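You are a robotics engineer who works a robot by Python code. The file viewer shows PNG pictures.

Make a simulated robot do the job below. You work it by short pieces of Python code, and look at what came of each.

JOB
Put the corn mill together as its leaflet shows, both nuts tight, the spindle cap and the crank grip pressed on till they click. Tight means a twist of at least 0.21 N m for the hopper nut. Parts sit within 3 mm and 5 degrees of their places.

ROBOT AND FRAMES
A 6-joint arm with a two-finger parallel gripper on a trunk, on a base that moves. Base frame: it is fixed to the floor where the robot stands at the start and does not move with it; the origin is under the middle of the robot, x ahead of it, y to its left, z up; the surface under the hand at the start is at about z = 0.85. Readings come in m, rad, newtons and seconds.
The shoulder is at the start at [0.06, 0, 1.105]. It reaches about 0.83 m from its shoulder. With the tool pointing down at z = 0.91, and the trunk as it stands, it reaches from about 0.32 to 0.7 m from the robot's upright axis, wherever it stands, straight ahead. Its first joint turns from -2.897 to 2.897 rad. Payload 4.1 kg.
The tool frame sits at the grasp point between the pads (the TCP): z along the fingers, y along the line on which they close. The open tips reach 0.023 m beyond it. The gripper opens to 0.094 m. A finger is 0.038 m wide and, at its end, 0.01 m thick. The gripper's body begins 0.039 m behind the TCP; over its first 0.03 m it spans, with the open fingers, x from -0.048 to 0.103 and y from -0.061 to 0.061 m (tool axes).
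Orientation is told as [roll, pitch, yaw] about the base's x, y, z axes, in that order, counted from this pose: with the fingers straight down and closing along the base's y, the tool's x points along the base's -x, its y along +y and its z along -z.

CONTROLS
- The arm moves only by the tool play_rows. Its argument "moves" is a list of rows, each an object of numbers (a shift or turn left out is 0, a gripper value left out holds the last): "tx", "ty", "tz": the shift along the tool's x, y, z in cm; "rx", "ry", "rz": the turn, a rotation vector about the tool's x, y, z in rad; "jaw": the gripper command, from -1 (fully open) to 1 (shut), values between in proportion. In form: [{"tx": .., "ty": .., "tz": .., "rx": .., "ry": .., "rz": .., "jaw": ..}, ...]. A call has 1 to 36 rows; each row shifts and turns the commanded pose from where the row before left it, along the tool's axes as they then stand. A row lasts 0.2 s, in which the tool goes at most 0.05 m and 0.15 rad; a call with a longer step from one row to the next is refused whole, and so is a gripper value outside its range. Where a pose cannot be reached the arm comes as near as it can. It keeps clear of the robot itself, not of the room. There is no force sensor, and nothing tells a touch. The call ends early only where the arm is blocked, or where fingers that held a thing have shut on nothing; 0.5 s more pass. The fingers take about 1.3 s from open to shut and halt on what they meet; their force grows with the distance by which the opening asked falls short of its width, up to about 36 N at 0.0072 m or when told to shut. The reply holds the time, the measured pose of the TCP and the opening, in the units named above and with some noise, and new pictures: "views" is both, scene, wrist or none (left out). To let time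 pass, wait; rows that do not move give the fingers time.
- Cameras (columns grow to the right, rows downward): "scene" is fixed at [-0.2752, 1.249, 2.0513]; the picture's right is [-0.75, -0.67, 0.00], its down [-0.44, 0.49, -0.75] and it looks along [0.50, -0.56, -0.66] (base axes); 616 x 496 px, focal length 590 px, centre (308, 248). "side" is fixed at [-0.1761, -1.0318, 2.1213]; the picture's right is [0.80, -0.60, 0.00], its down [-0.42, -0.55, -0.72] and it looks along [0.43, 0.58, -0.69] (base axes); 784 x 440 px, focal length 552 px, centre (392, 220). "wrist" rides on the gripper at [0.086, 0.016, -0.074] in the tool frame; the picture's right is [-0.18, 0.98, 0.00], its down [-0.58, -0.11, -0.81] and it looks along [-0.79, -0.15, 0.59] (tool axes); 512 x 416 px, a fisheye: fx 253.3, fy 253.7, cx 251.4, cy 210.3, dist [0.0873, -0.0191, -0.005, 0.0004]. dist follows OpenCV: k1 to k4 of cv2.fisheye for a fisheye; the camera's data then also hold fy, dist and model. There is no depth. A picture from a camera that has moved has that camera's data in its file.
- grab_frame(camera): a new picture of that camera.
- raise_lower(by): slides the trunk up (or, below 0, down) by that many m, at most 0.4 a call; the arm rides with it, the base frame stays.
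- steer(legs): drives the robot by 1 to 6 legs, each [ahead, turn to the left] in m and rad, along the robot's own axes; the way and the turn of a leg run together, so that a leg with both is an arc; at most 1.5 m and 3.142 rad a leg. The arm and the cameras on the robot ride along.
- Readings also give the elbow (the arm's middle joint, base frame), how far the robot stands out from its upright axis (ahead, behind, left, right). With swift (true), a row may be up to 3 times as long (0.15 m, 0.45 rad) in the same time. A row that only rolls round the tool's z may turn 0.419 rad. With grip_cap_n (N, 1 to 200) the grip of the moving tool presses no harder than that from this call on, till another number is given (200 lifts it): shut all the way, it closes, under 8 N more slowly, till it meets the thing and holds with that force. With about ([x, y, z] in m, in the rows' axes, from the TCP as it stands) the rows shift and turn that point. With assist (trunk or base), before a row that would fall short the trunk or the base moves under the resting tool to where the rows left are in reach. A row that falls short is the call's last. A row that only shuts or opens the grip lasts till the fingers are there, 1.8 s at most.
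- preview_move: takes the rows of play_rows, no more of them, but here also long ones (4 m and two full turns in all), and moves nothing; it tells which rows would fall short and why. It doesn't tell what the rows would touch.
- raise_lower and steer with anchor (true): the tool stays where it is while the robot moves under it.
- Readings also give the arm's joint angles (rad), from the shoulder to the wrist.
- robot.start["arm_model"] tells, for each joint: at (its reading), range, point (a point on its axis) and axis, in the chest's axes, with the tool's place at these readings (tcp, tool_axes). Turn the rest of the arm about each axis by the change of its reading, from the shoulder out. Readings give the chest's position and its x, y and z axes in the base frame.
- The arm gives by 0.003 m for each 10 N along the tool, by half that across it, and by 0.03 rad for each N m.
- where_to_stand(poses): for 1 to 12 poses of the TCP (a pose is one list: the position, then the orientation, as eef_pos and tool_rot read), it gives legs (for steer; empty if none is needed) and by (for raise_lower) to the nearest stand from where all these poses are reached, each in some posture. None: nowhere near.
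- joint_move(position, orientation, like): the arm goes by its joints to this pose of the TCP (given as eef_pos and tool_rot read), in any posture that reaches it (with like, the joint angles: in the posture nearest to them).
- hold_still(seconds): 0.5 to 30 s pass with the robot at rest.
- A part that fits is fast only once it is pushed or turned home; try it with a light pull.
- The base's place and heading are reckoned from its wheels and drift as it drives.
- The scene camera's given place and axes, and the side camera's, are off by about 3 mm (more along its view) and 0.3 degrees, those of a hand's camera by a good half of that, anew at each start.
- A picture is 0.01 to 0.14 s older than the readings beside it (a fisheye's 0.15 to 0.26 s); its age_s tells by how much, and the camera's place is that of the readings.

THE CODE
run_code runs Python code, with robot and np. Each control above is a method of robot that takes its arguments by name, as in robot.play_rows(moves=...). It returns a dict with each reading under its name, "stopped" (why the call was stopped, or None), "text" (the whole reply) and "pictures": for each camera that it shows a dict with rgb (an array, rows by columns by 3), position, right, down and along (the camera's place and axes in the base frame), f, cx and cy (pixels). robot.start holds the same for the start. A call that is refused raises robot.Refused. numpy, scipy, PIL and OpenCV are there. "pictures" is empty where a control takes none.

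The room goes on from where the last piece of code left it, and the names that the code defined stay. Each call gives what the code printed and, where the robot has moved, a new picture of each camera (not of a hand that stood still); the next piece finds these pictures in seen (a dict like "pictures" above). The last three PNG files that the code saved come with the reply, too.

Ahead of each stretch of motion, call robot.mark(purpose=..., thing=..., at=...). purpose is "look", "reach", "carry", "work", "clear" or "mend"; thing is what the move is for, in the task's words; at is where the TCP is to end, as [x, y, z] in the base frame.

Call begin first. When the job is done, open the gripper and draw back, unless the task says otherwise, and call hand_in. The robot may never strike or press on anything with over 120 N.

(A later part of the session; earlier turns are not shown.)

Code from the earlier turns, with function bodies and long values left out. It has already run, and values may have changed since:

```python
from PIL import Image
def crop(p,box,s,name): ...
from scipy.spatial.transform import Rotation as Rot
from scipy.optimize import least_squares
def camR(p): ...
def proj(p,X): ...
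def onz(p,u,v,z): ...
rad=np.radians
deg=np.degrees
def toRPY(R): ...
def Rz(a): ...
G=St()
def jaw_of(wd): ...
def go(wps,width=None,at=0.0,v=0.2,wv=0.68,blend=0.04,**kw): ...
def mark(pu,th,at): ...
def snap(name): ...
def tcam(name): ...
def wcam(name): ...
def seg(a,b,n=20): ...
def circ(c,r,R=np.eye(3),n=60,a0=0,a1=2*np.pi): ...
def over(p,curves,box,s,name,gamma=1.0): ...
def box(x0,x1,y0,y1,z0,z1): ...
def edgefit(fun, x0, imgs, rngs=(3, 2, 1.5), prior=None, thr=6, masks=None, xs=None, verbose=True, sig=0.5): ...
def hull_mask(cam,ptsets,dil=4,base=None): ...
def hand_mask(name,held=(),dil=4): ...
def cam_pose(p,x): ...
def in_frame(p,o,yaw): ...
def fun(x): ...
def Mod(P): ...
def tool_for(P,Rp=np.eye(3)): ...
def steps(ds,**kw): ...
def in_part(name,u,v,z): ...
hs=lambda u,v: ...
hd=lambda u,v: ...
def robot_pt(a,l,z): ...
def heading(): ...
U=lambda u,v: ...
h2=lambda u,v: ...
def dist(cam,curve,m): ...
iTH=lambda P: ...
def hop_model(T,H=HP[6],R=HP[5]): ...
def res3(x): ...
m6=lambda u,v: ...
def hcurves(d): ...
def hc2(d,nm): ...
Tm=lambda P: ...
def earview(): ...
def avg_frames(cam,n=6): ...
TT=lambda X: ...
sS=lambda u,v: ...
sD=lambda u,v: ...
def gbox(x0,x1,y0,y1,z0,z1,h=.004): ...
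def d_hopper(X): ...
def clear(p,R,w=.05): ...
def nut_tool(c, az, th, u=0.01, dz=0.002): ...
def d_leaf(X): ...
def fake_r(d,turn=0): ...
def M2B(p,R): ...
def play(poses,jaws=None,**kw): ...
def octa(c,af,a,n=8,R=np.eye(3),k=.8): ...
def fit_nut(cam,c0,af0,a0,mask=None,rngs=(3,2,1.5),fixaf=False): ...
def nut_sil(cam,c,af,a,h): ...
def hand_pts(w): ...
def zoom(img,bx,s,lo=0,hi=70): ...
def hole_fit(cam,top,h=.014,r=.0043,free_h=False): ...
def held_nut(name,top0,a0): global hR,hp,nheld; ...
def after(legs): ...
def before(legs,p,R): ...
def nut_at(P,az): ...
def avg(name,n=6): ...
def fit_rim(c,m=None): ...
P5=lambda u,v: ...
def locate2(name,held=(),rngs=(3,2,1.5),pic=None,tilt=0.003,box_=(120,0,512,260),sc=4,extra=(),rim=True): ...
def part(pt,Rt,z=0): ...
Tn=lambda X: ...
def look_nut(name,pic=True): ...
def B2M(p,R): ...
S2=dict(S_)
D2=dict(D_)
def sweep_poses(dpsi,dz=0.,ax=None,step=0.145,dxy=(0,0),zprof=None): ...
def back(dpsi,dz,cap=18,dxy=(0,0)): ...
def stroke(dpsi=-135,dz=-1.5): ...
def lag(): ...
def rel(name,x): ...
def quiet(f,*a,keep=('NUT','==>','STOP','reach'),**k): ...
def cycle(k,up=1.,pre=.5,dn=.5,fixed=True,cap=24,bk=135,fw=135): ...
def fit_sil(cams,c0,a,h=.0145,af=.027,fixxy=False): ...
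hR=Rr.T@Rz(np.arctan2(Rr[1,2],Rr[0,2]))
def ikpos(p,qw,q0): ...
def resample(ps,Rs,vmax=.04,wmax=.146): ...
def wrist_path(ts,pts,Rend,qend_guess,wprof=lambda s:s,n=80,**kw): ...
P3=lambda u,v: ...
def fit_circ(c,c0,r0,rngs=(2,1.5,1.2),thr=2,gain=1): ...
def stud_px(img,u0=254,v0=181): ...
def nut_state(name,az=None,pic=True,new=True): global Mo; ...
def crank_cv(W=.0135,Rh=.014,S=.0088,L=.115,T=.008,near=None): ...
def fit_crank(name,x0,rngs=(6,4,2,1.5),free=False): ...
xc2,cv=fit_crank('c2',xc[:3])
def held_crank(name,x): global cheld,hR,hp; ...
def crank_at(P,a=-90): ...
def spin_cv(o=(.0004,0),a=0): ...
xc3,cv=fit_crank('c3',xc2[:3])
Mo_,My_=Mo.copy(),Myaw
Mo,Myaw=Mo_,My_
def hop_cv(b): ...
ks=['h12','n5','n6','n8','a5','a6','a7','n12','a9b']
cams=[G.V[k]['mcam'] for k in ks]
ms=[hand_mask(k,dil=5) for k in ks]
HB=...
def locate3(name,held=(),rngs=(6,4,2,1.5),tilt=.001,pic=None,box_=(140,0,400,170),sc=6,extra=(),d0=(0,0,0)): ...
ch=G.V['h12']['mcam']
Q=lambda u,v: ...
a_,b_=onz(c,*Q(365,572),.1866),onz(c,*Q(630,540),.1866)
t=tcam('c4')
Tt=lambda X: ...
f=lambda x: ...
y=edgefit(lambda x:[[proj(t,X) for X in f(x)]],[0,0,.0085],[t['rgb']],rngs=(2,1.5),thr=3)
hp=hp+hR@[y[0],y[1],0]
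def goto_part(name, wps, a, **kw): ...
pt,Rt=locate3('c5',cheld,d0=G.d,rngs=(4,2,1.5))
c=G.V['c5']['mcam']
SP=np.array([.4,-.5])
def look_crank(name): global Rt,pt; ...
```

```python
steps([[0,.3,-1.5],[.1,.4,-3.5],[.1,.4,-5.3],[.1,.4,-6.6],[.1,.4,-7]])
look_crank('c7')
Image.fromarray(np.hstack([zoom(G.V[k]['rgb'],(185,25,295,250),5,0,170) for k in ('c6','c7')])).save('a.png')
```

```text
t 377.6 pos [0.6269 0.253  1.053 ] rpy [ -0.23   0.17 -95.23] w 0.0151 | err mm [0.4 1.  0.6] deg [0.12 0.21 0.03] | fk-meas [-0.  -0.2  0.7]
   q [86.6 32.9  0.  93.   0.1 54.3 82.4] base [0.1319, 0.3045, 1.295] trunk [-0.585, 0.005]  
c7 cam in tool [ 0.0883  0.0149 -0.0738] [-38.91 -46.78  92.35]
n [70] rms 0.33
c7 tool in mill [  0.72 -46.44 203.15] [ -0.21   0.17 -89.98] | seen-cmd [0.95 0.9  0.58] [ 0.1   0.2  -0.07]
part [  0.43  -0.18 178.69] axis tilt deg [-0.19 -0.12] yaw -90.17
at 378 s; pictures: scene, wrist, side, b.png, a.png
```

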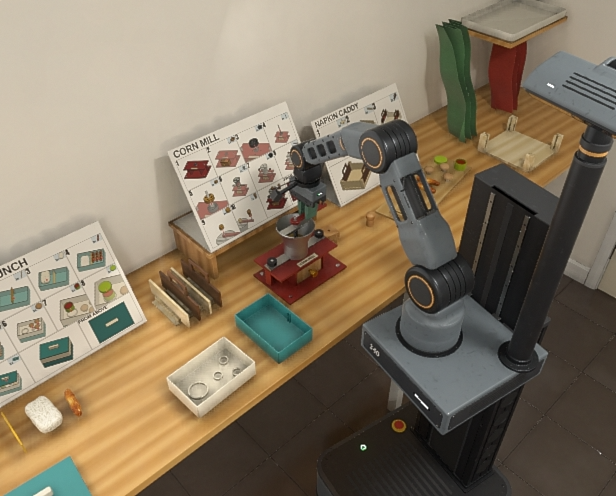

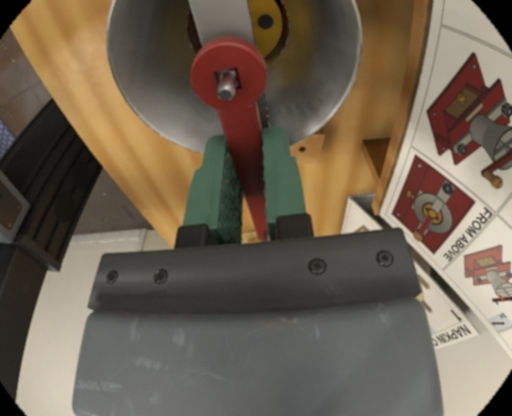

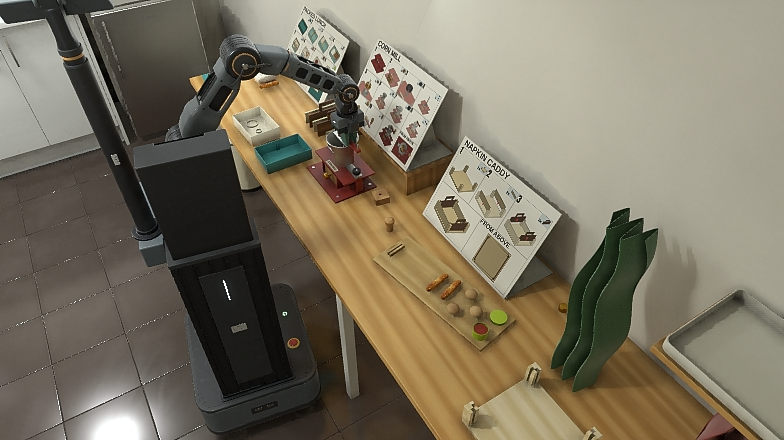

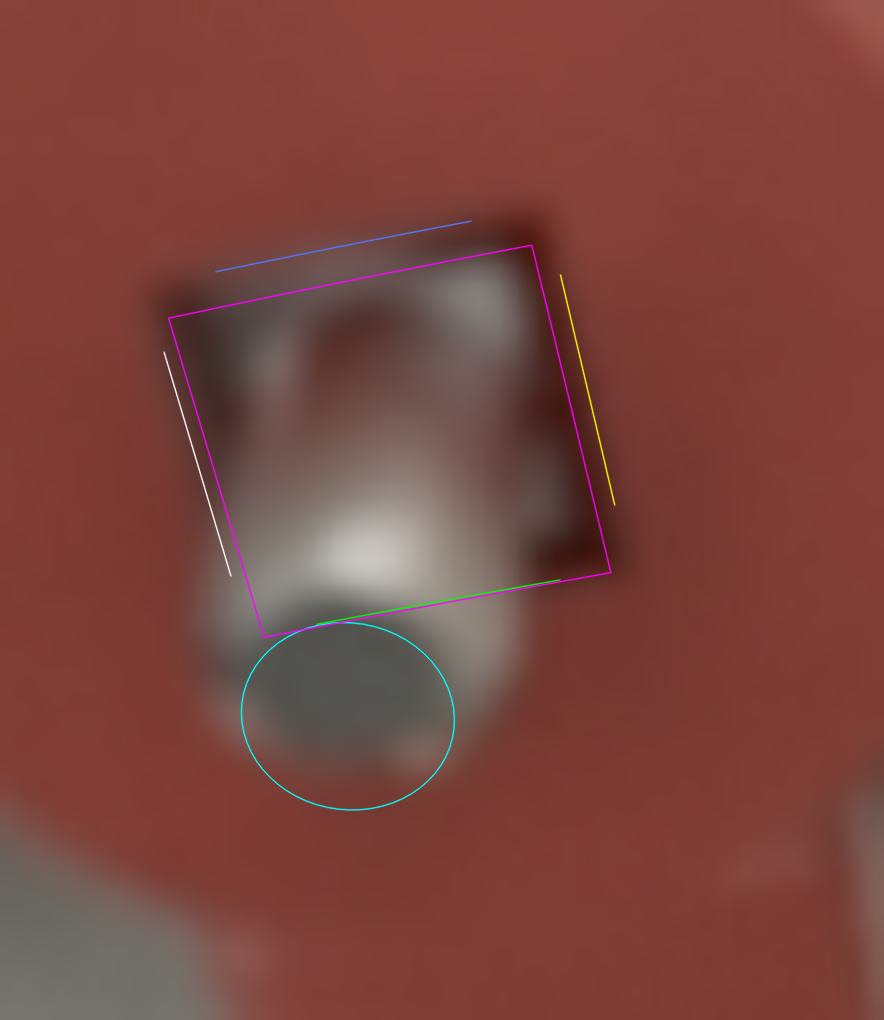

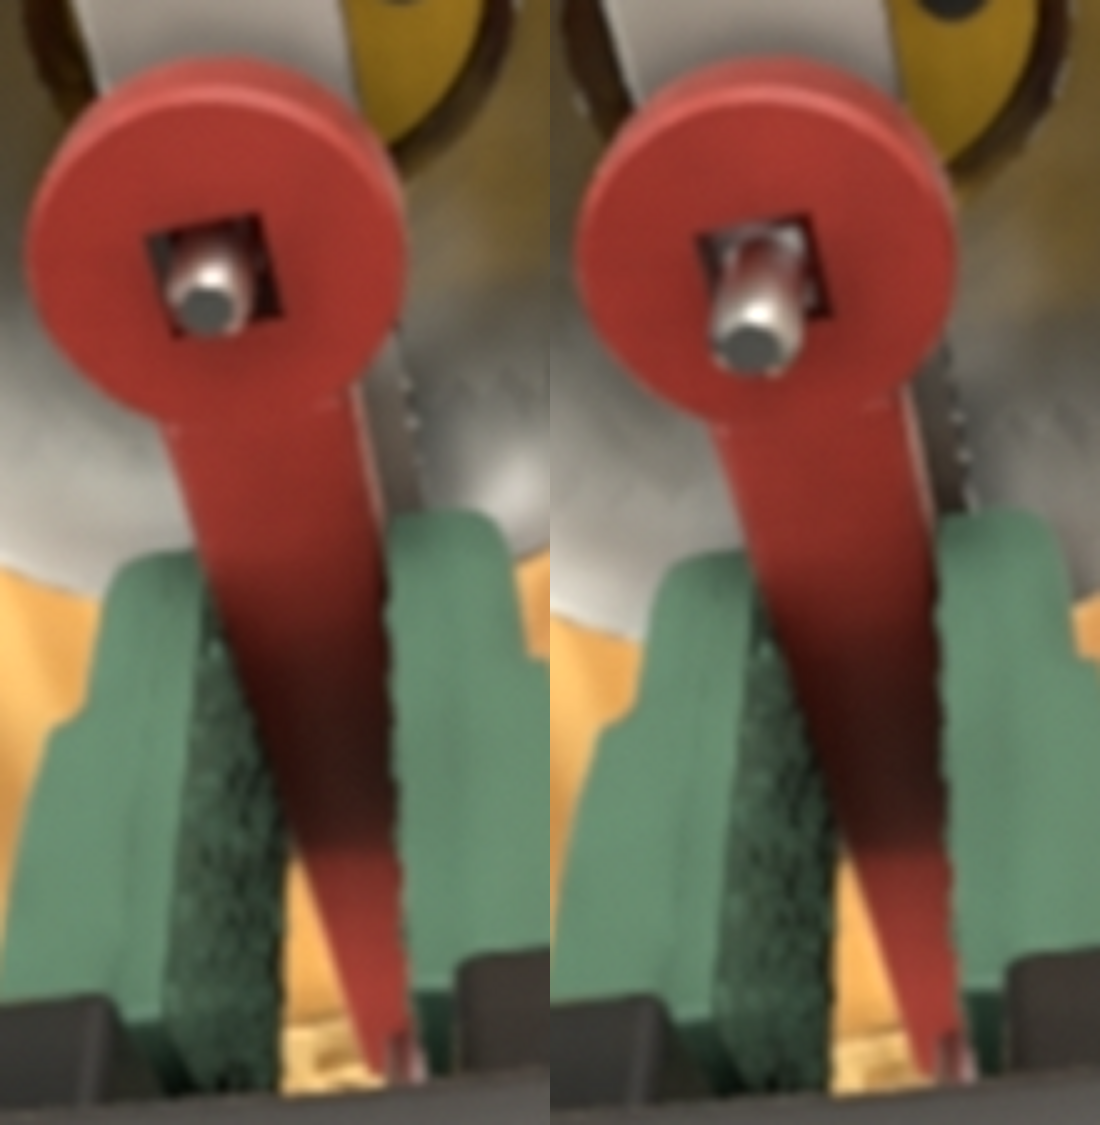

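```python
steps([[0,0,-1],[0,0,-1.4]])
look_crank('c8')
Image.fromarray(np.hstack([zoom(G.V[k]['rgb'],(185,25,295,250),5,0,170) for k in ('c7','c8')])).save('a.png')
```

```text
t 378.1 pos [0.6268 0.2529 1.0528] rpy [ -0.23   0.4  -95.28] w 0.0151 | err mm [0.3 0.9 1.8] deg [ 0.35  0.19 -0.03] | fk-meas [-0.4 -0.3 -0. ]
   q [86.7 33.   0.  93.   0.4 54.3 82.2] base [0.1319, 0.3045, 1.295] trunk [-0.585, 0.005]  
c8 cam in tool [ 0.0877  0.0139 -0.0727] [-38.95 -46.72  92.31]
n [70] rms 0.28
c8 tool in mill [  0.33 -46.66 202.97] [ -0.18   0.41 -90.27] | seen-cmd [0.57 0.68 1.8 ] [ 0.34  0.18 -0.36]
part [  0.29  -0.3  178.7 ] axis tilt deg [-0.22 -0.35] yaw -90.45
at 378 s; pictures: scene, wrist, side, b.png, a.png
```

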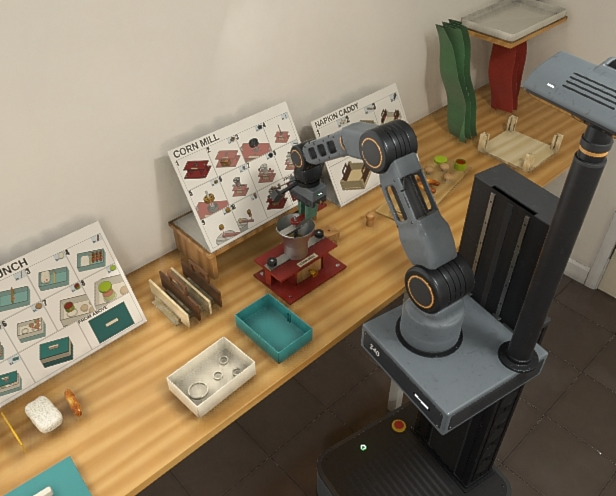

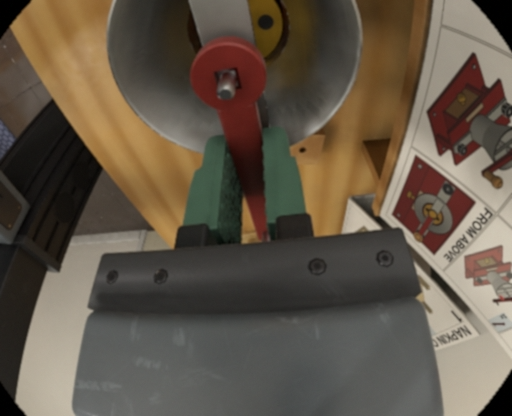

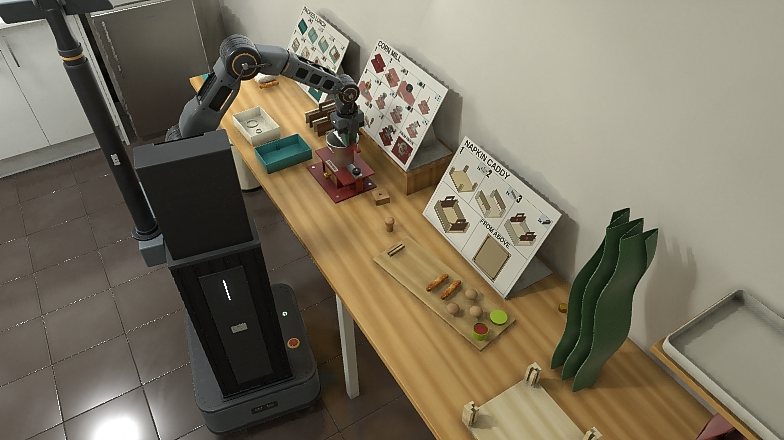

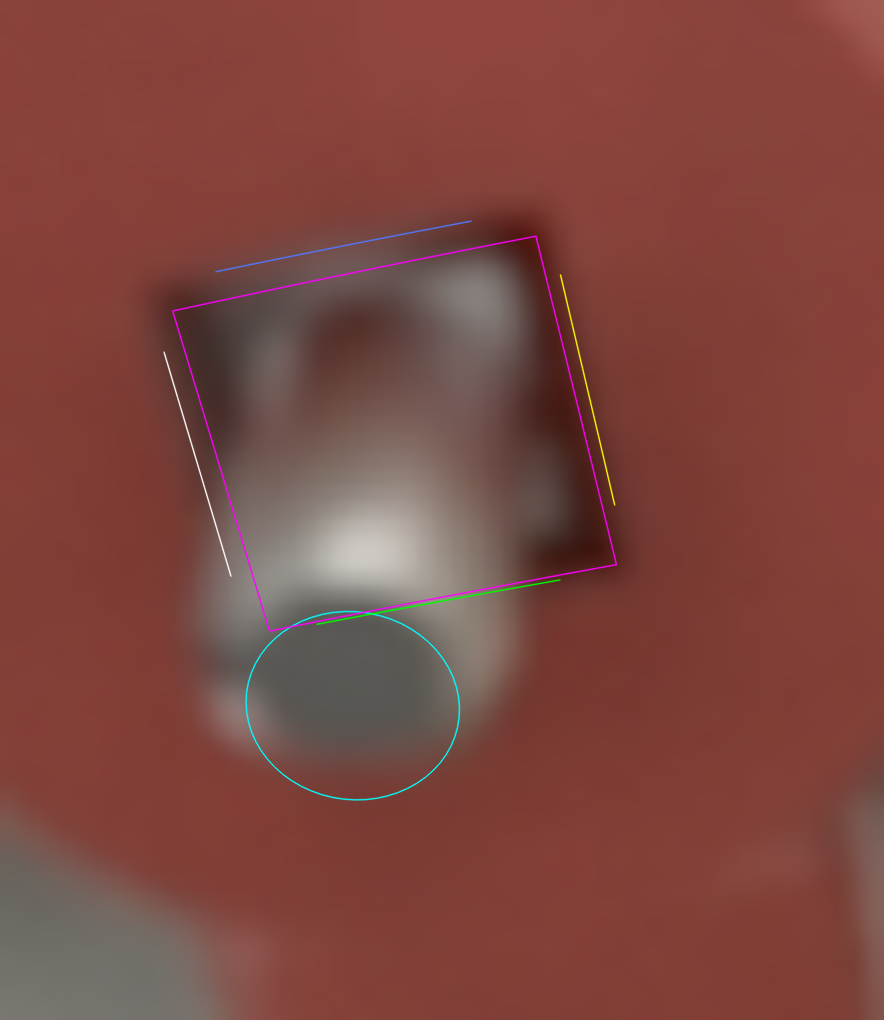

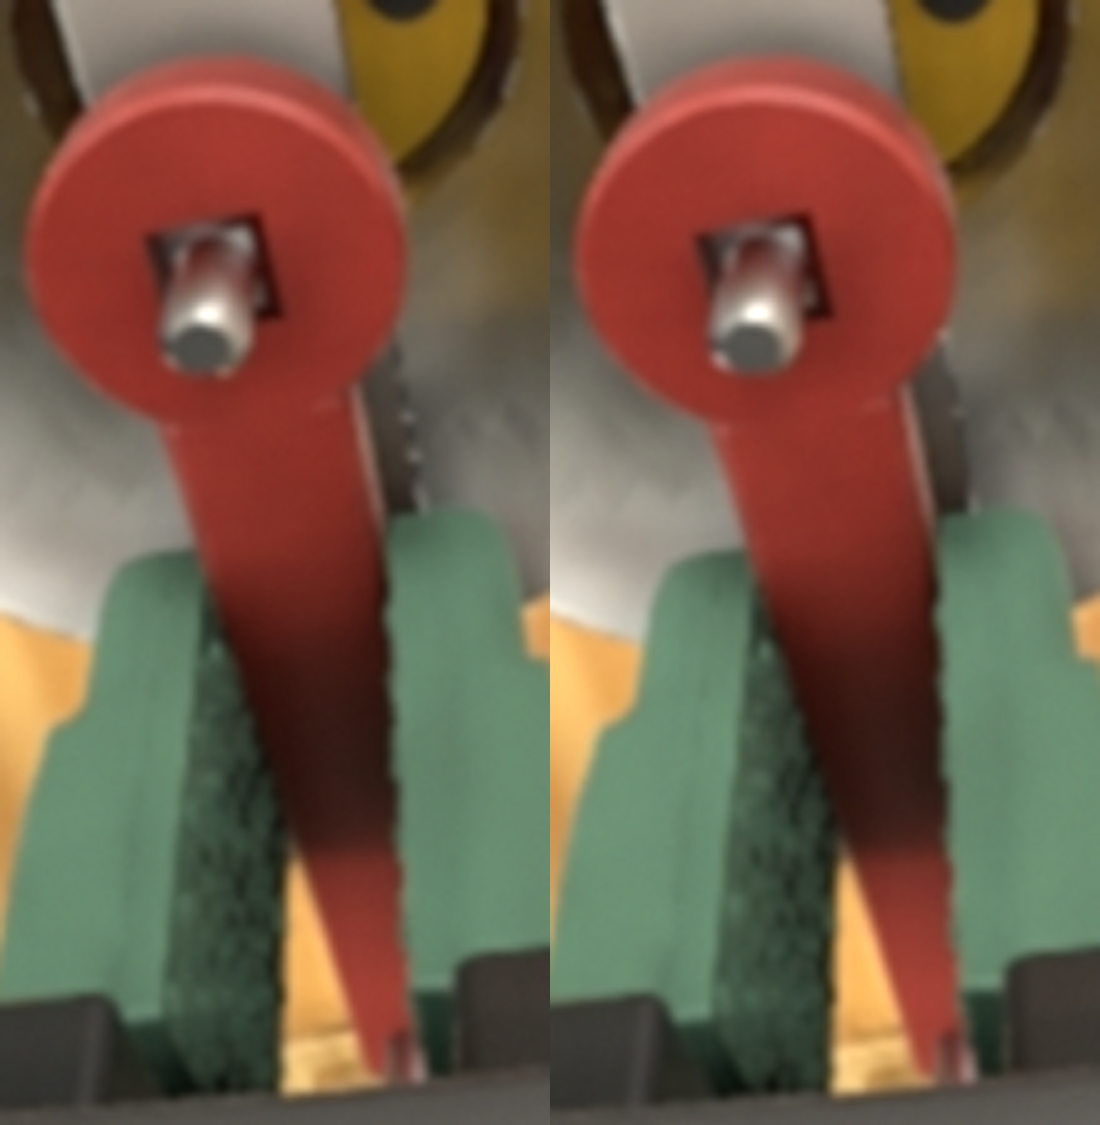

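```python
up=G.p+[0,0,.05]
mark('clear','crank',up)
play([(G.p+[0,0,.0012],G.R),(G.p+[0,0,.0012],G.R)],[None,jaw_of(.045)])
snap('c9')
go([(up,None)],v=.1,blend=.03)
snap('c10'); avg('c10',4); pt,Rt=locate3('c10',d0=(0.5,1,-1),rngs=(5,3,2,1.5),extra=[box(-.009,.009,-.117,0,.172,.187),box(-.015,.015,-.015,.015,.178,.187)]); c=G.V['c10']['mcam']
KM=lambda X: np.array([.0004,-.0004,.1787])+X@Rz(rad(-90.3)).T
cv=[KM(X) for X in crank_cv(.0151,.0142,.0088)+[circ([.1085,0,.0312],.003),circ([.1085,0,.008],.0035)]]
over(c,cv,(150,0,350,240),5,'a.png',gamma=.8)
S2['rgb']=avg_frames('scene'); D2['rgb']=avg_frames('side'); over(S2,cv,(270,180,345,250),13,'b.png',gamma=.8); over(D2,cv,(320,110,380,175),15,'c.png',gamma=.8)
```

```text
t 379.0 pos [0.6273 0.2531 1.0511] rpy [ -0.23   0.   -95.28] w 0.0452 | err mm [ 0.8  1.1 -1.1] deg [-0.05  0.23 -0.03] | fk-meas [-0.6 -0.8 -0.1]
   q [86.6 33.1  0.  93.1 -0.1 54.  82.6] base [0.1319, 0.3045, 1.295] trunk [-0.585, 0.005]  
c9 cam in tool [ 0.0864  0.0152 -0.0728] [-39.02 -46.67  92.35]
t 380.2 pos [0.6269 0.2524 1.1001] rpy [ -0.11   0.   -95.28] w 0.0452 | err mm [ 0.4  0.4 -0.9] deg [-0.06  0.12 -0.03] | fk-meas [-0.4 -1.1  0.8]
   q [86.7 28.9  0.  90.6 -0.1 60.6 82.5] base [0.1319, 0.3045, 1.295] trunk [-0.585, 0.005]  
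c10 cam in tool [ 0.0871  0.0145 -0.0739] [-38.86 -46.86  92.33]
n [59] rms 0.27
c10 tool in mill [  0.26 -47.23 250.8 ] [ -0.11   0.   -90.18] | seen-cmd [ 0.5   0.11 -0.37] [-0.07  0.11 -0.26]
at 380 s; pictures: scene, wrist, side, a.png, b.png, c.png
```

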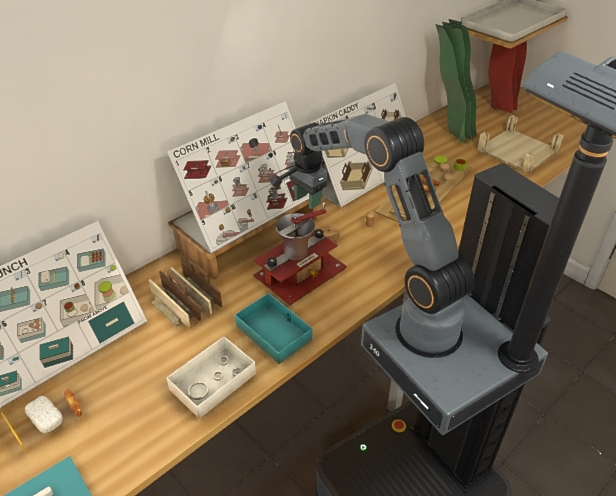

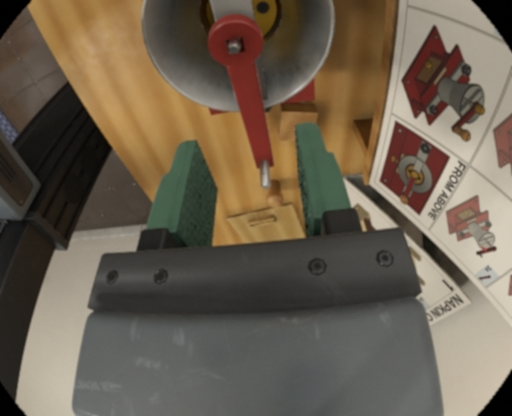

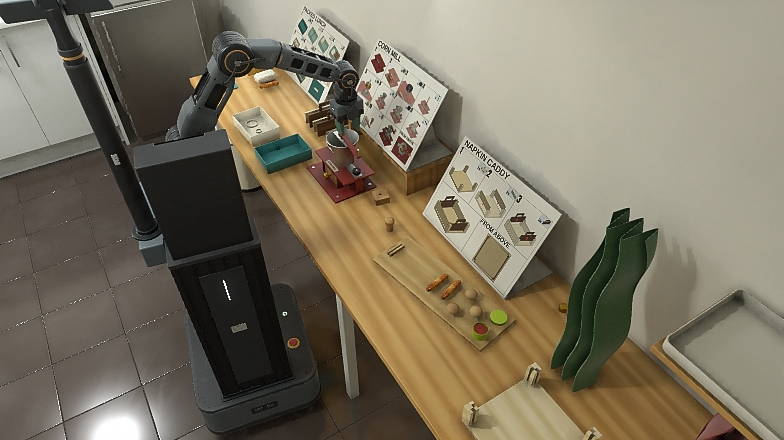

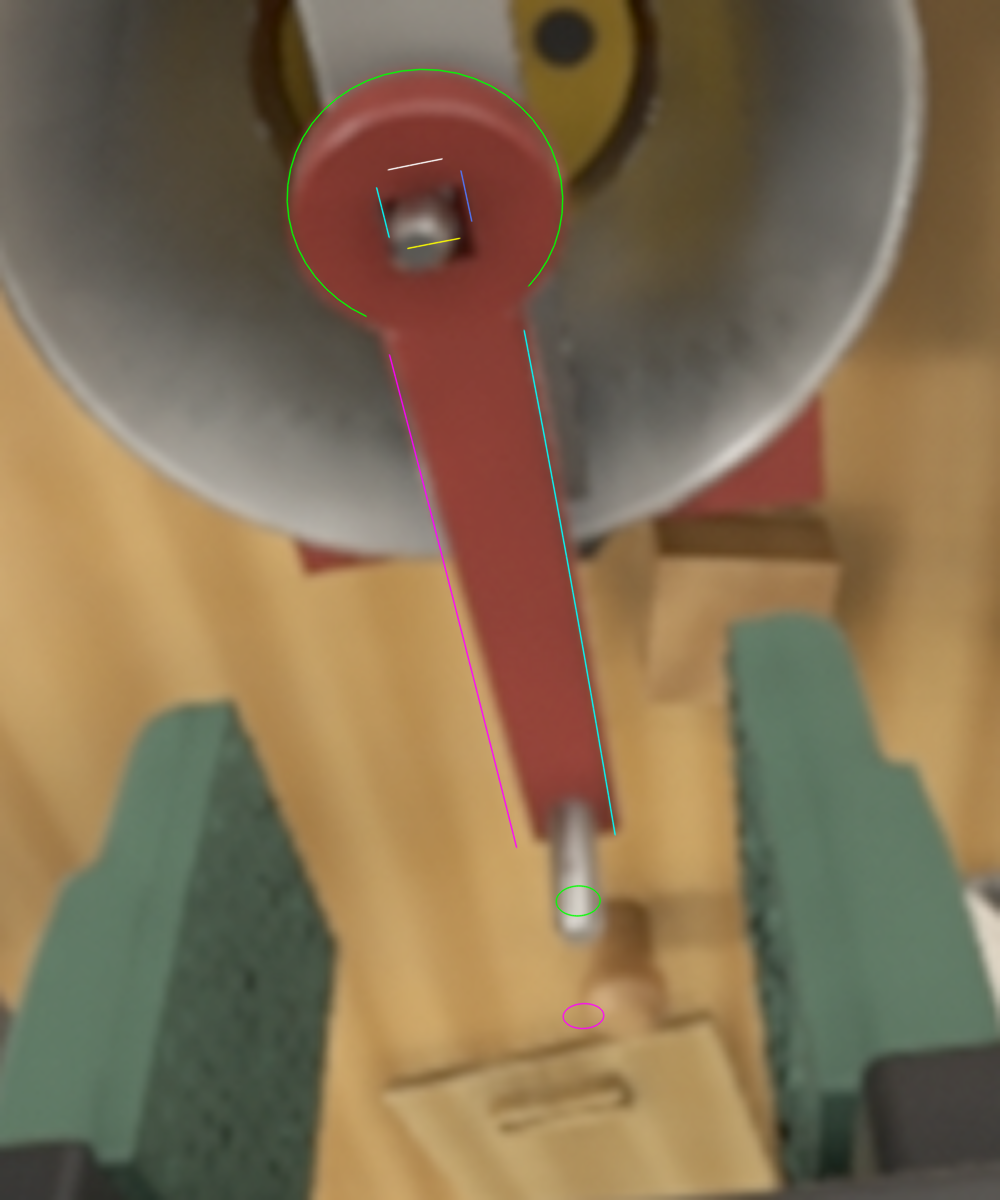

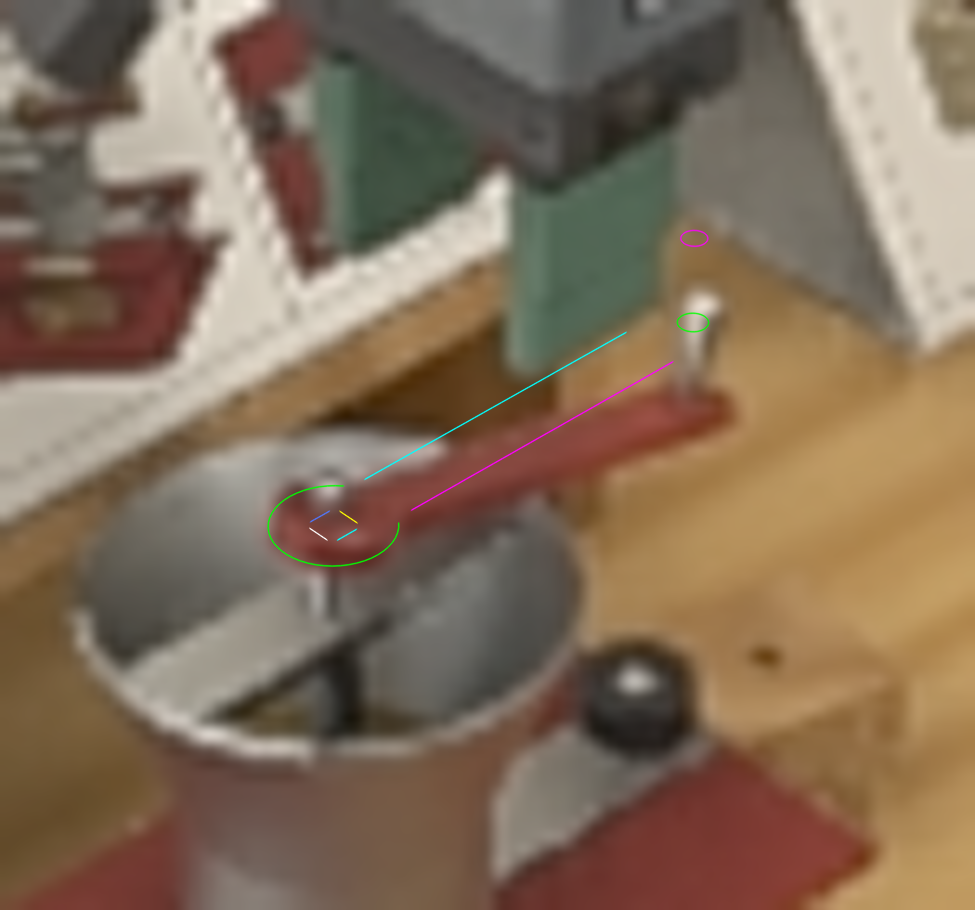

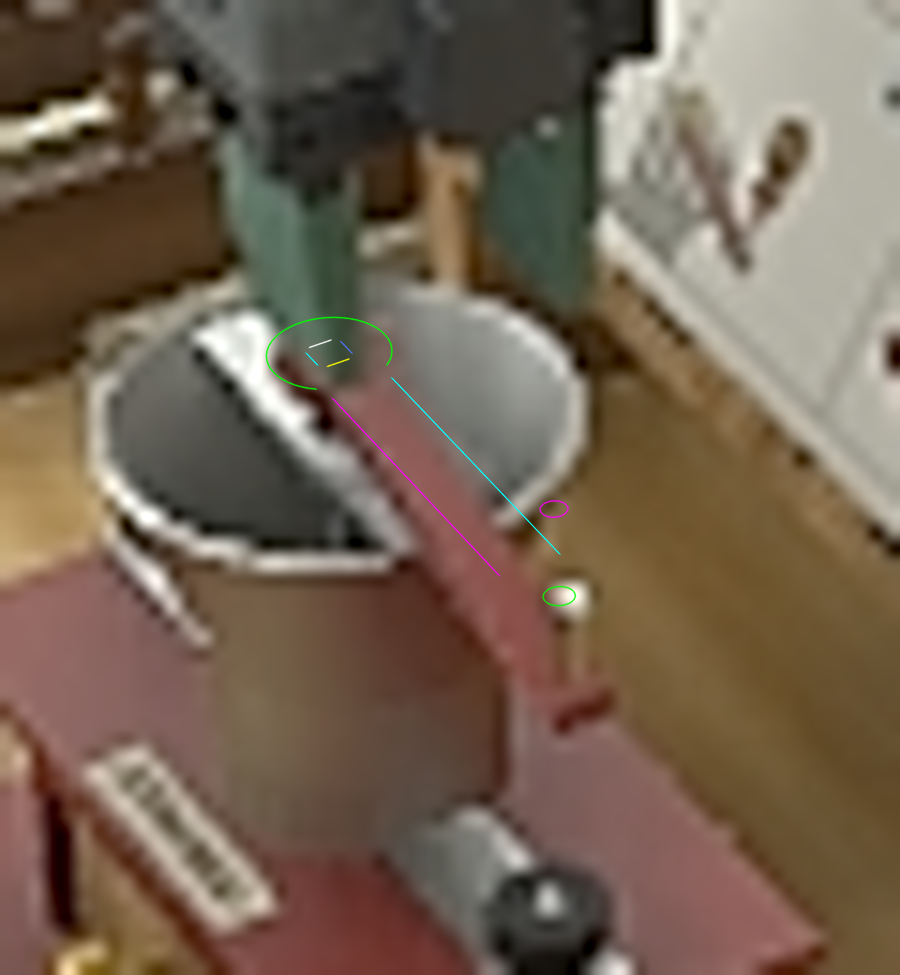

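```python
def crank_T(x):
    R=Rz(rad(-90)+x[3])@Rot.from_euler('xy',[x[4],x[5]]).as_matrix(); return lambda X: np.array(x[:3])+np.array(X)@R.T
A5=lambda u,v:(150+u/5,v/5)
obs=[(c,[0,0,.008],A5(428,226)),(c,[.1085,0,.0312],A5(578,925)),(c,[.1160,.0075,.008],A5(620,830)),(c,[.1160,-.0075,.008],A5(533,843)),(c,[-.0135,0,.0077],A5(408,108)),(c,[.0125,.0075,.008],A5(524,308)),(c,[.0125,-.0075,.008],A5(382,335)),
 (S2,[.1085,0,.0312],(270+705/13,180+302/13)),(D2,[.1085,0,.0312],(320+568/15,110+597/15))]
o=least_squares(lambda x:np.r_[np.concatenate([proj(cc,crank_T(x)(P))-m for cc,P,m in obs]),x[4]/.03],[0,0,.18,0,0,.1],x_scale=.01); xk=o.x; print((xk[:3]*1e3).round(2),deg(xk[3:]).round(2),o.fun.round(1))
print('underside at rim',crank_T(xk)([.057,0,0]))
cv=[crank_T(xk)(X) for X in crank_cv(.0151,.0142,.0088)+[circ([.1085,0,.0312],.003),circ([.1085,0,.008],.0035)]]
over(c,cv+[circ([.0004,-.0004,.199],.002)],(195,5,285,95),11,'a.png',gamma=.8)
crop(G.V['c9'],(150,0,350,250),4,'b.png')
over(G.V['h11']['mcam'],spin_cv(),(225,155,275,245),12,'c.png')
```

```text
[  0.69  -0.69 180.15] [-0.83 -0.38 11.73] [ 0.6 -0.3  0.2  0.7 -0.4 -0.   0.  -0.5 -1.3 -0.2 -0.3  0.5  1.3 -0.1  0.3  0.5 -0.1  0.2 -0.2]
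underside at rim [-0.0001 -0.0565  0.1686]
at 380 s; pictures: a.png, b.png, c.png
```

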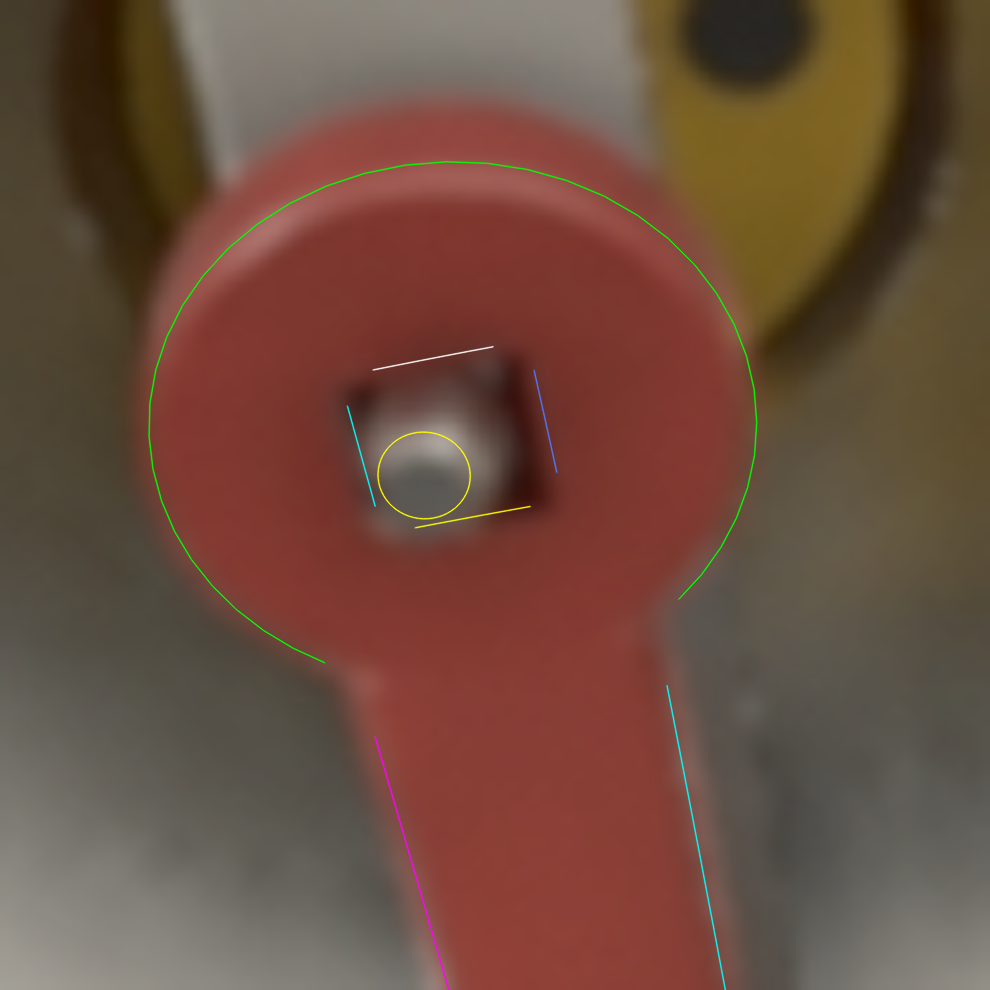

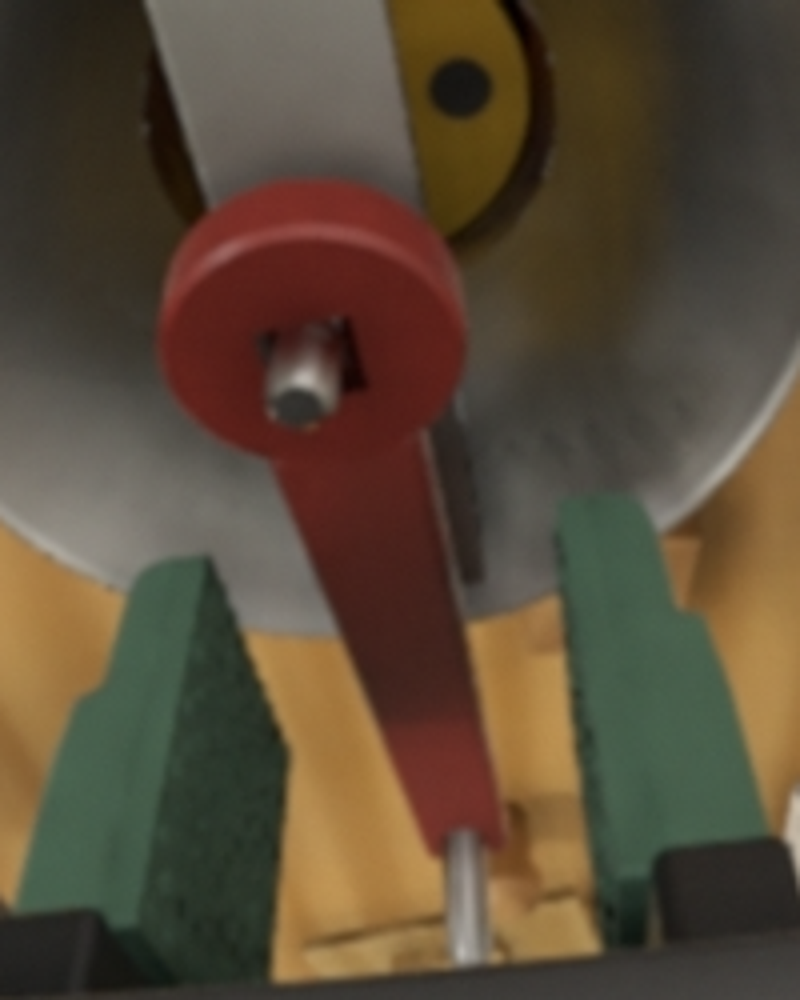

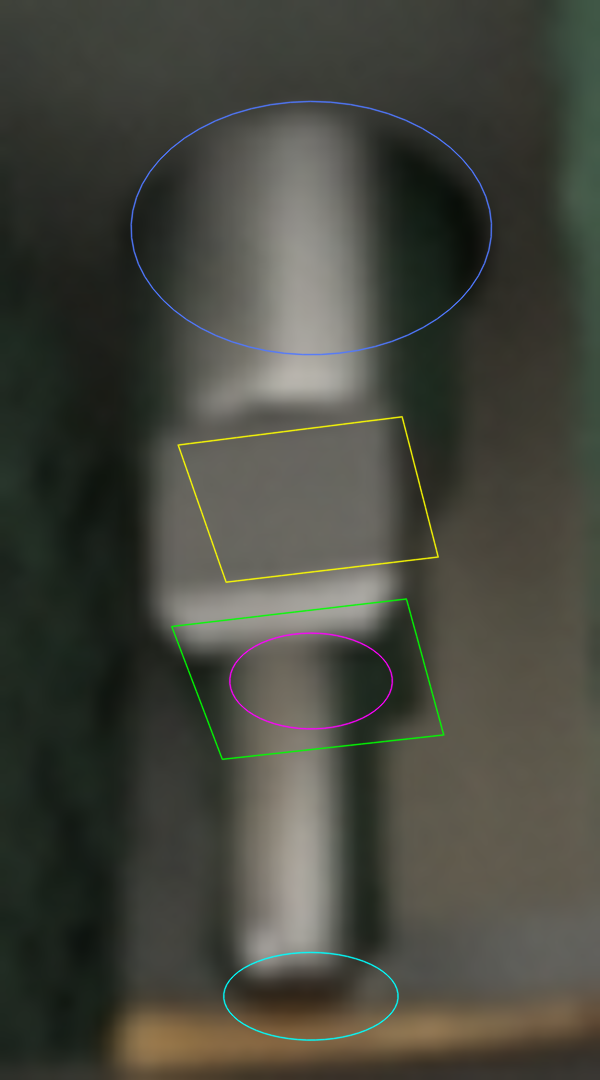

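```python
t=tcam('c4'); S_h=y[2]
f=lambda x:[Tt(seg([S_h/2,-.002,.008-x[0]],[S_h/2,.002,.008-x[0]],8)),Tt(seg([.0005,-S_h/2,.008-x[1]],[.0035,-S_h/2,.008-x[1]],8))]
print('thickness',edgefit(lambda x:[[proj(t,X) for X in f(x)]],[.008,.008],[t['rgb']],rngs=(2.5,1.5),thr=3))
Mo_,My_=Mo.copy(),Myaw; Mo=np.array([0.6329,0.2978,0.8495]); Myaw=rad(-5.5)
locate3('h11',d0=(1.4,-1.7,1.8),rngs=(4,2.5,1.5)); locate3('h12',d0=(0,-1.5,-.5),rngs=(5,3,1.5)); Mo,Myaw=Mo_,My_
def lines(c,bx,s,fn):
    cv=[seg([-.004,.004,z],[.0048,.004,z],3) for z in (.176,.178,.180)]+[seg([-.004,.004,z],[.0048,.004,z],3) for z in (.184,.186)]+[circ([.0004,0,z],.002) for z in (.199,)]+[circ([.0004,0,.16525],.006)]
    over(c,cv,bx,s,fn,gamma=.8)
lines(G.V['h11']['mcam'],(225,155,275,245),13,'a.png'); lines(G.V['h12']['mcam'],(227,82,277,138),17,'b.png'); lines(G.V['c4']['mcam'],(255,12,310,74),16,'c.png')
```

```text
n [16] rms 0.03
thickness [0.0087 0.0085]
n [108] rms 0.24
h11 tool in mill [  0.74  -1.49 174.3 ] [ -0.03   0.13 -90.22] | seen-cmd [ 1.95 -0.63  1.81] [-0.09 -0.14 -0.5 ]
n [166] rms 0.23
h12 tool in mill [ -0.74  -1.98 242.52] [  0.     0.12 -90.34] | seen-cmd [ 0.48 -1.12  0.03] [-0.1  -0.18 -0.62]
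at 380 s; pictures: a.png, b.png, c.png
```

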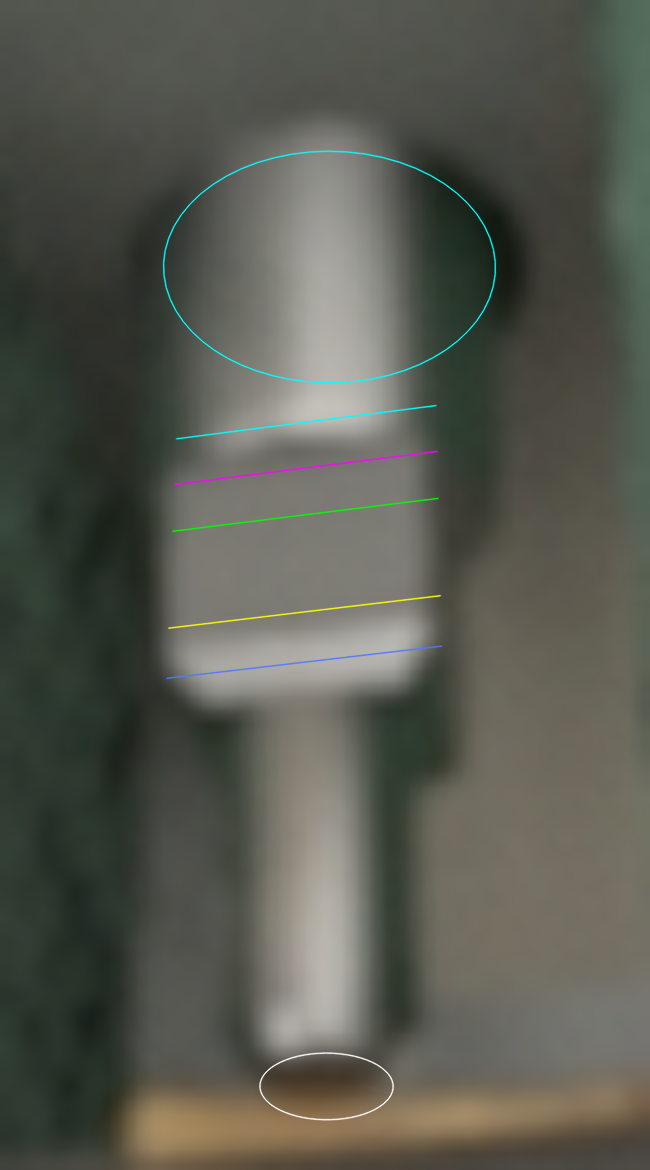

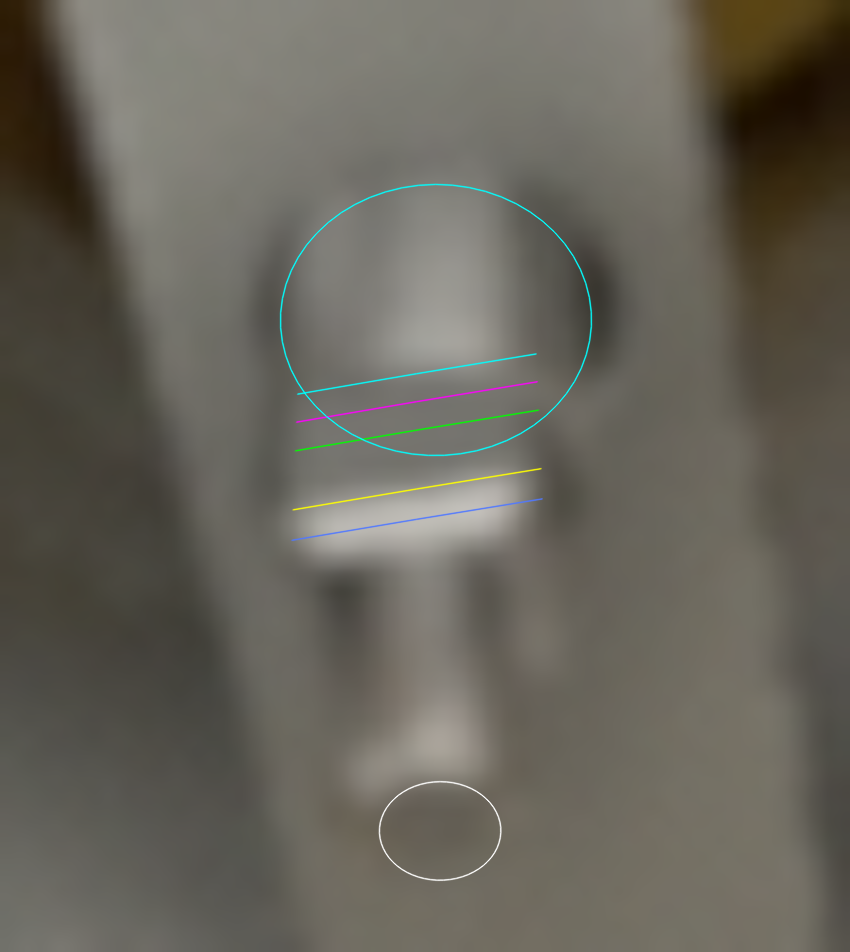

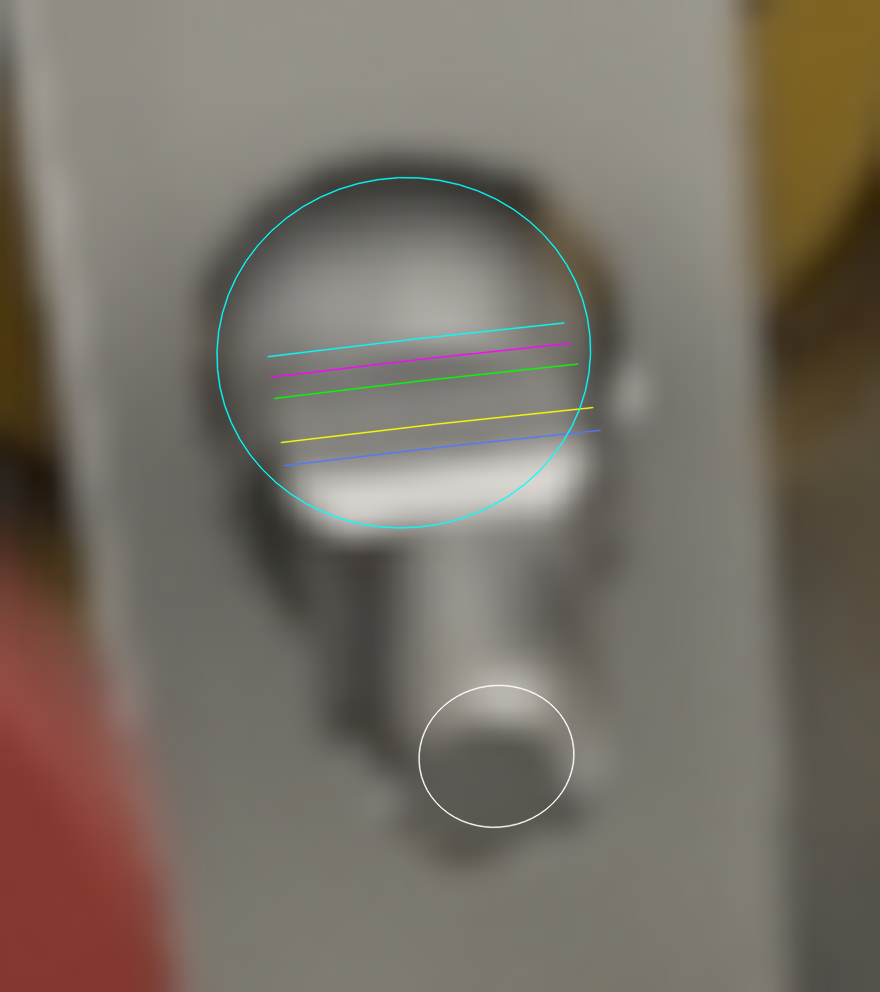

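```python
over(S2,[],(350,270,560,440),6,'a.png',gamma=.7); over(D2,[],(320,240,680,440),4.5,'b.png',gamma=.8); over(D2,[],(548,293,578,323),25,'c.png',gamma=.8)
print(Mod(onz(D2,563,308.5,.007)))
```

```text
[ 0.7897 -0.5762  0.8569]
at 380 s; pictures: a.png, b.png, c.png
```

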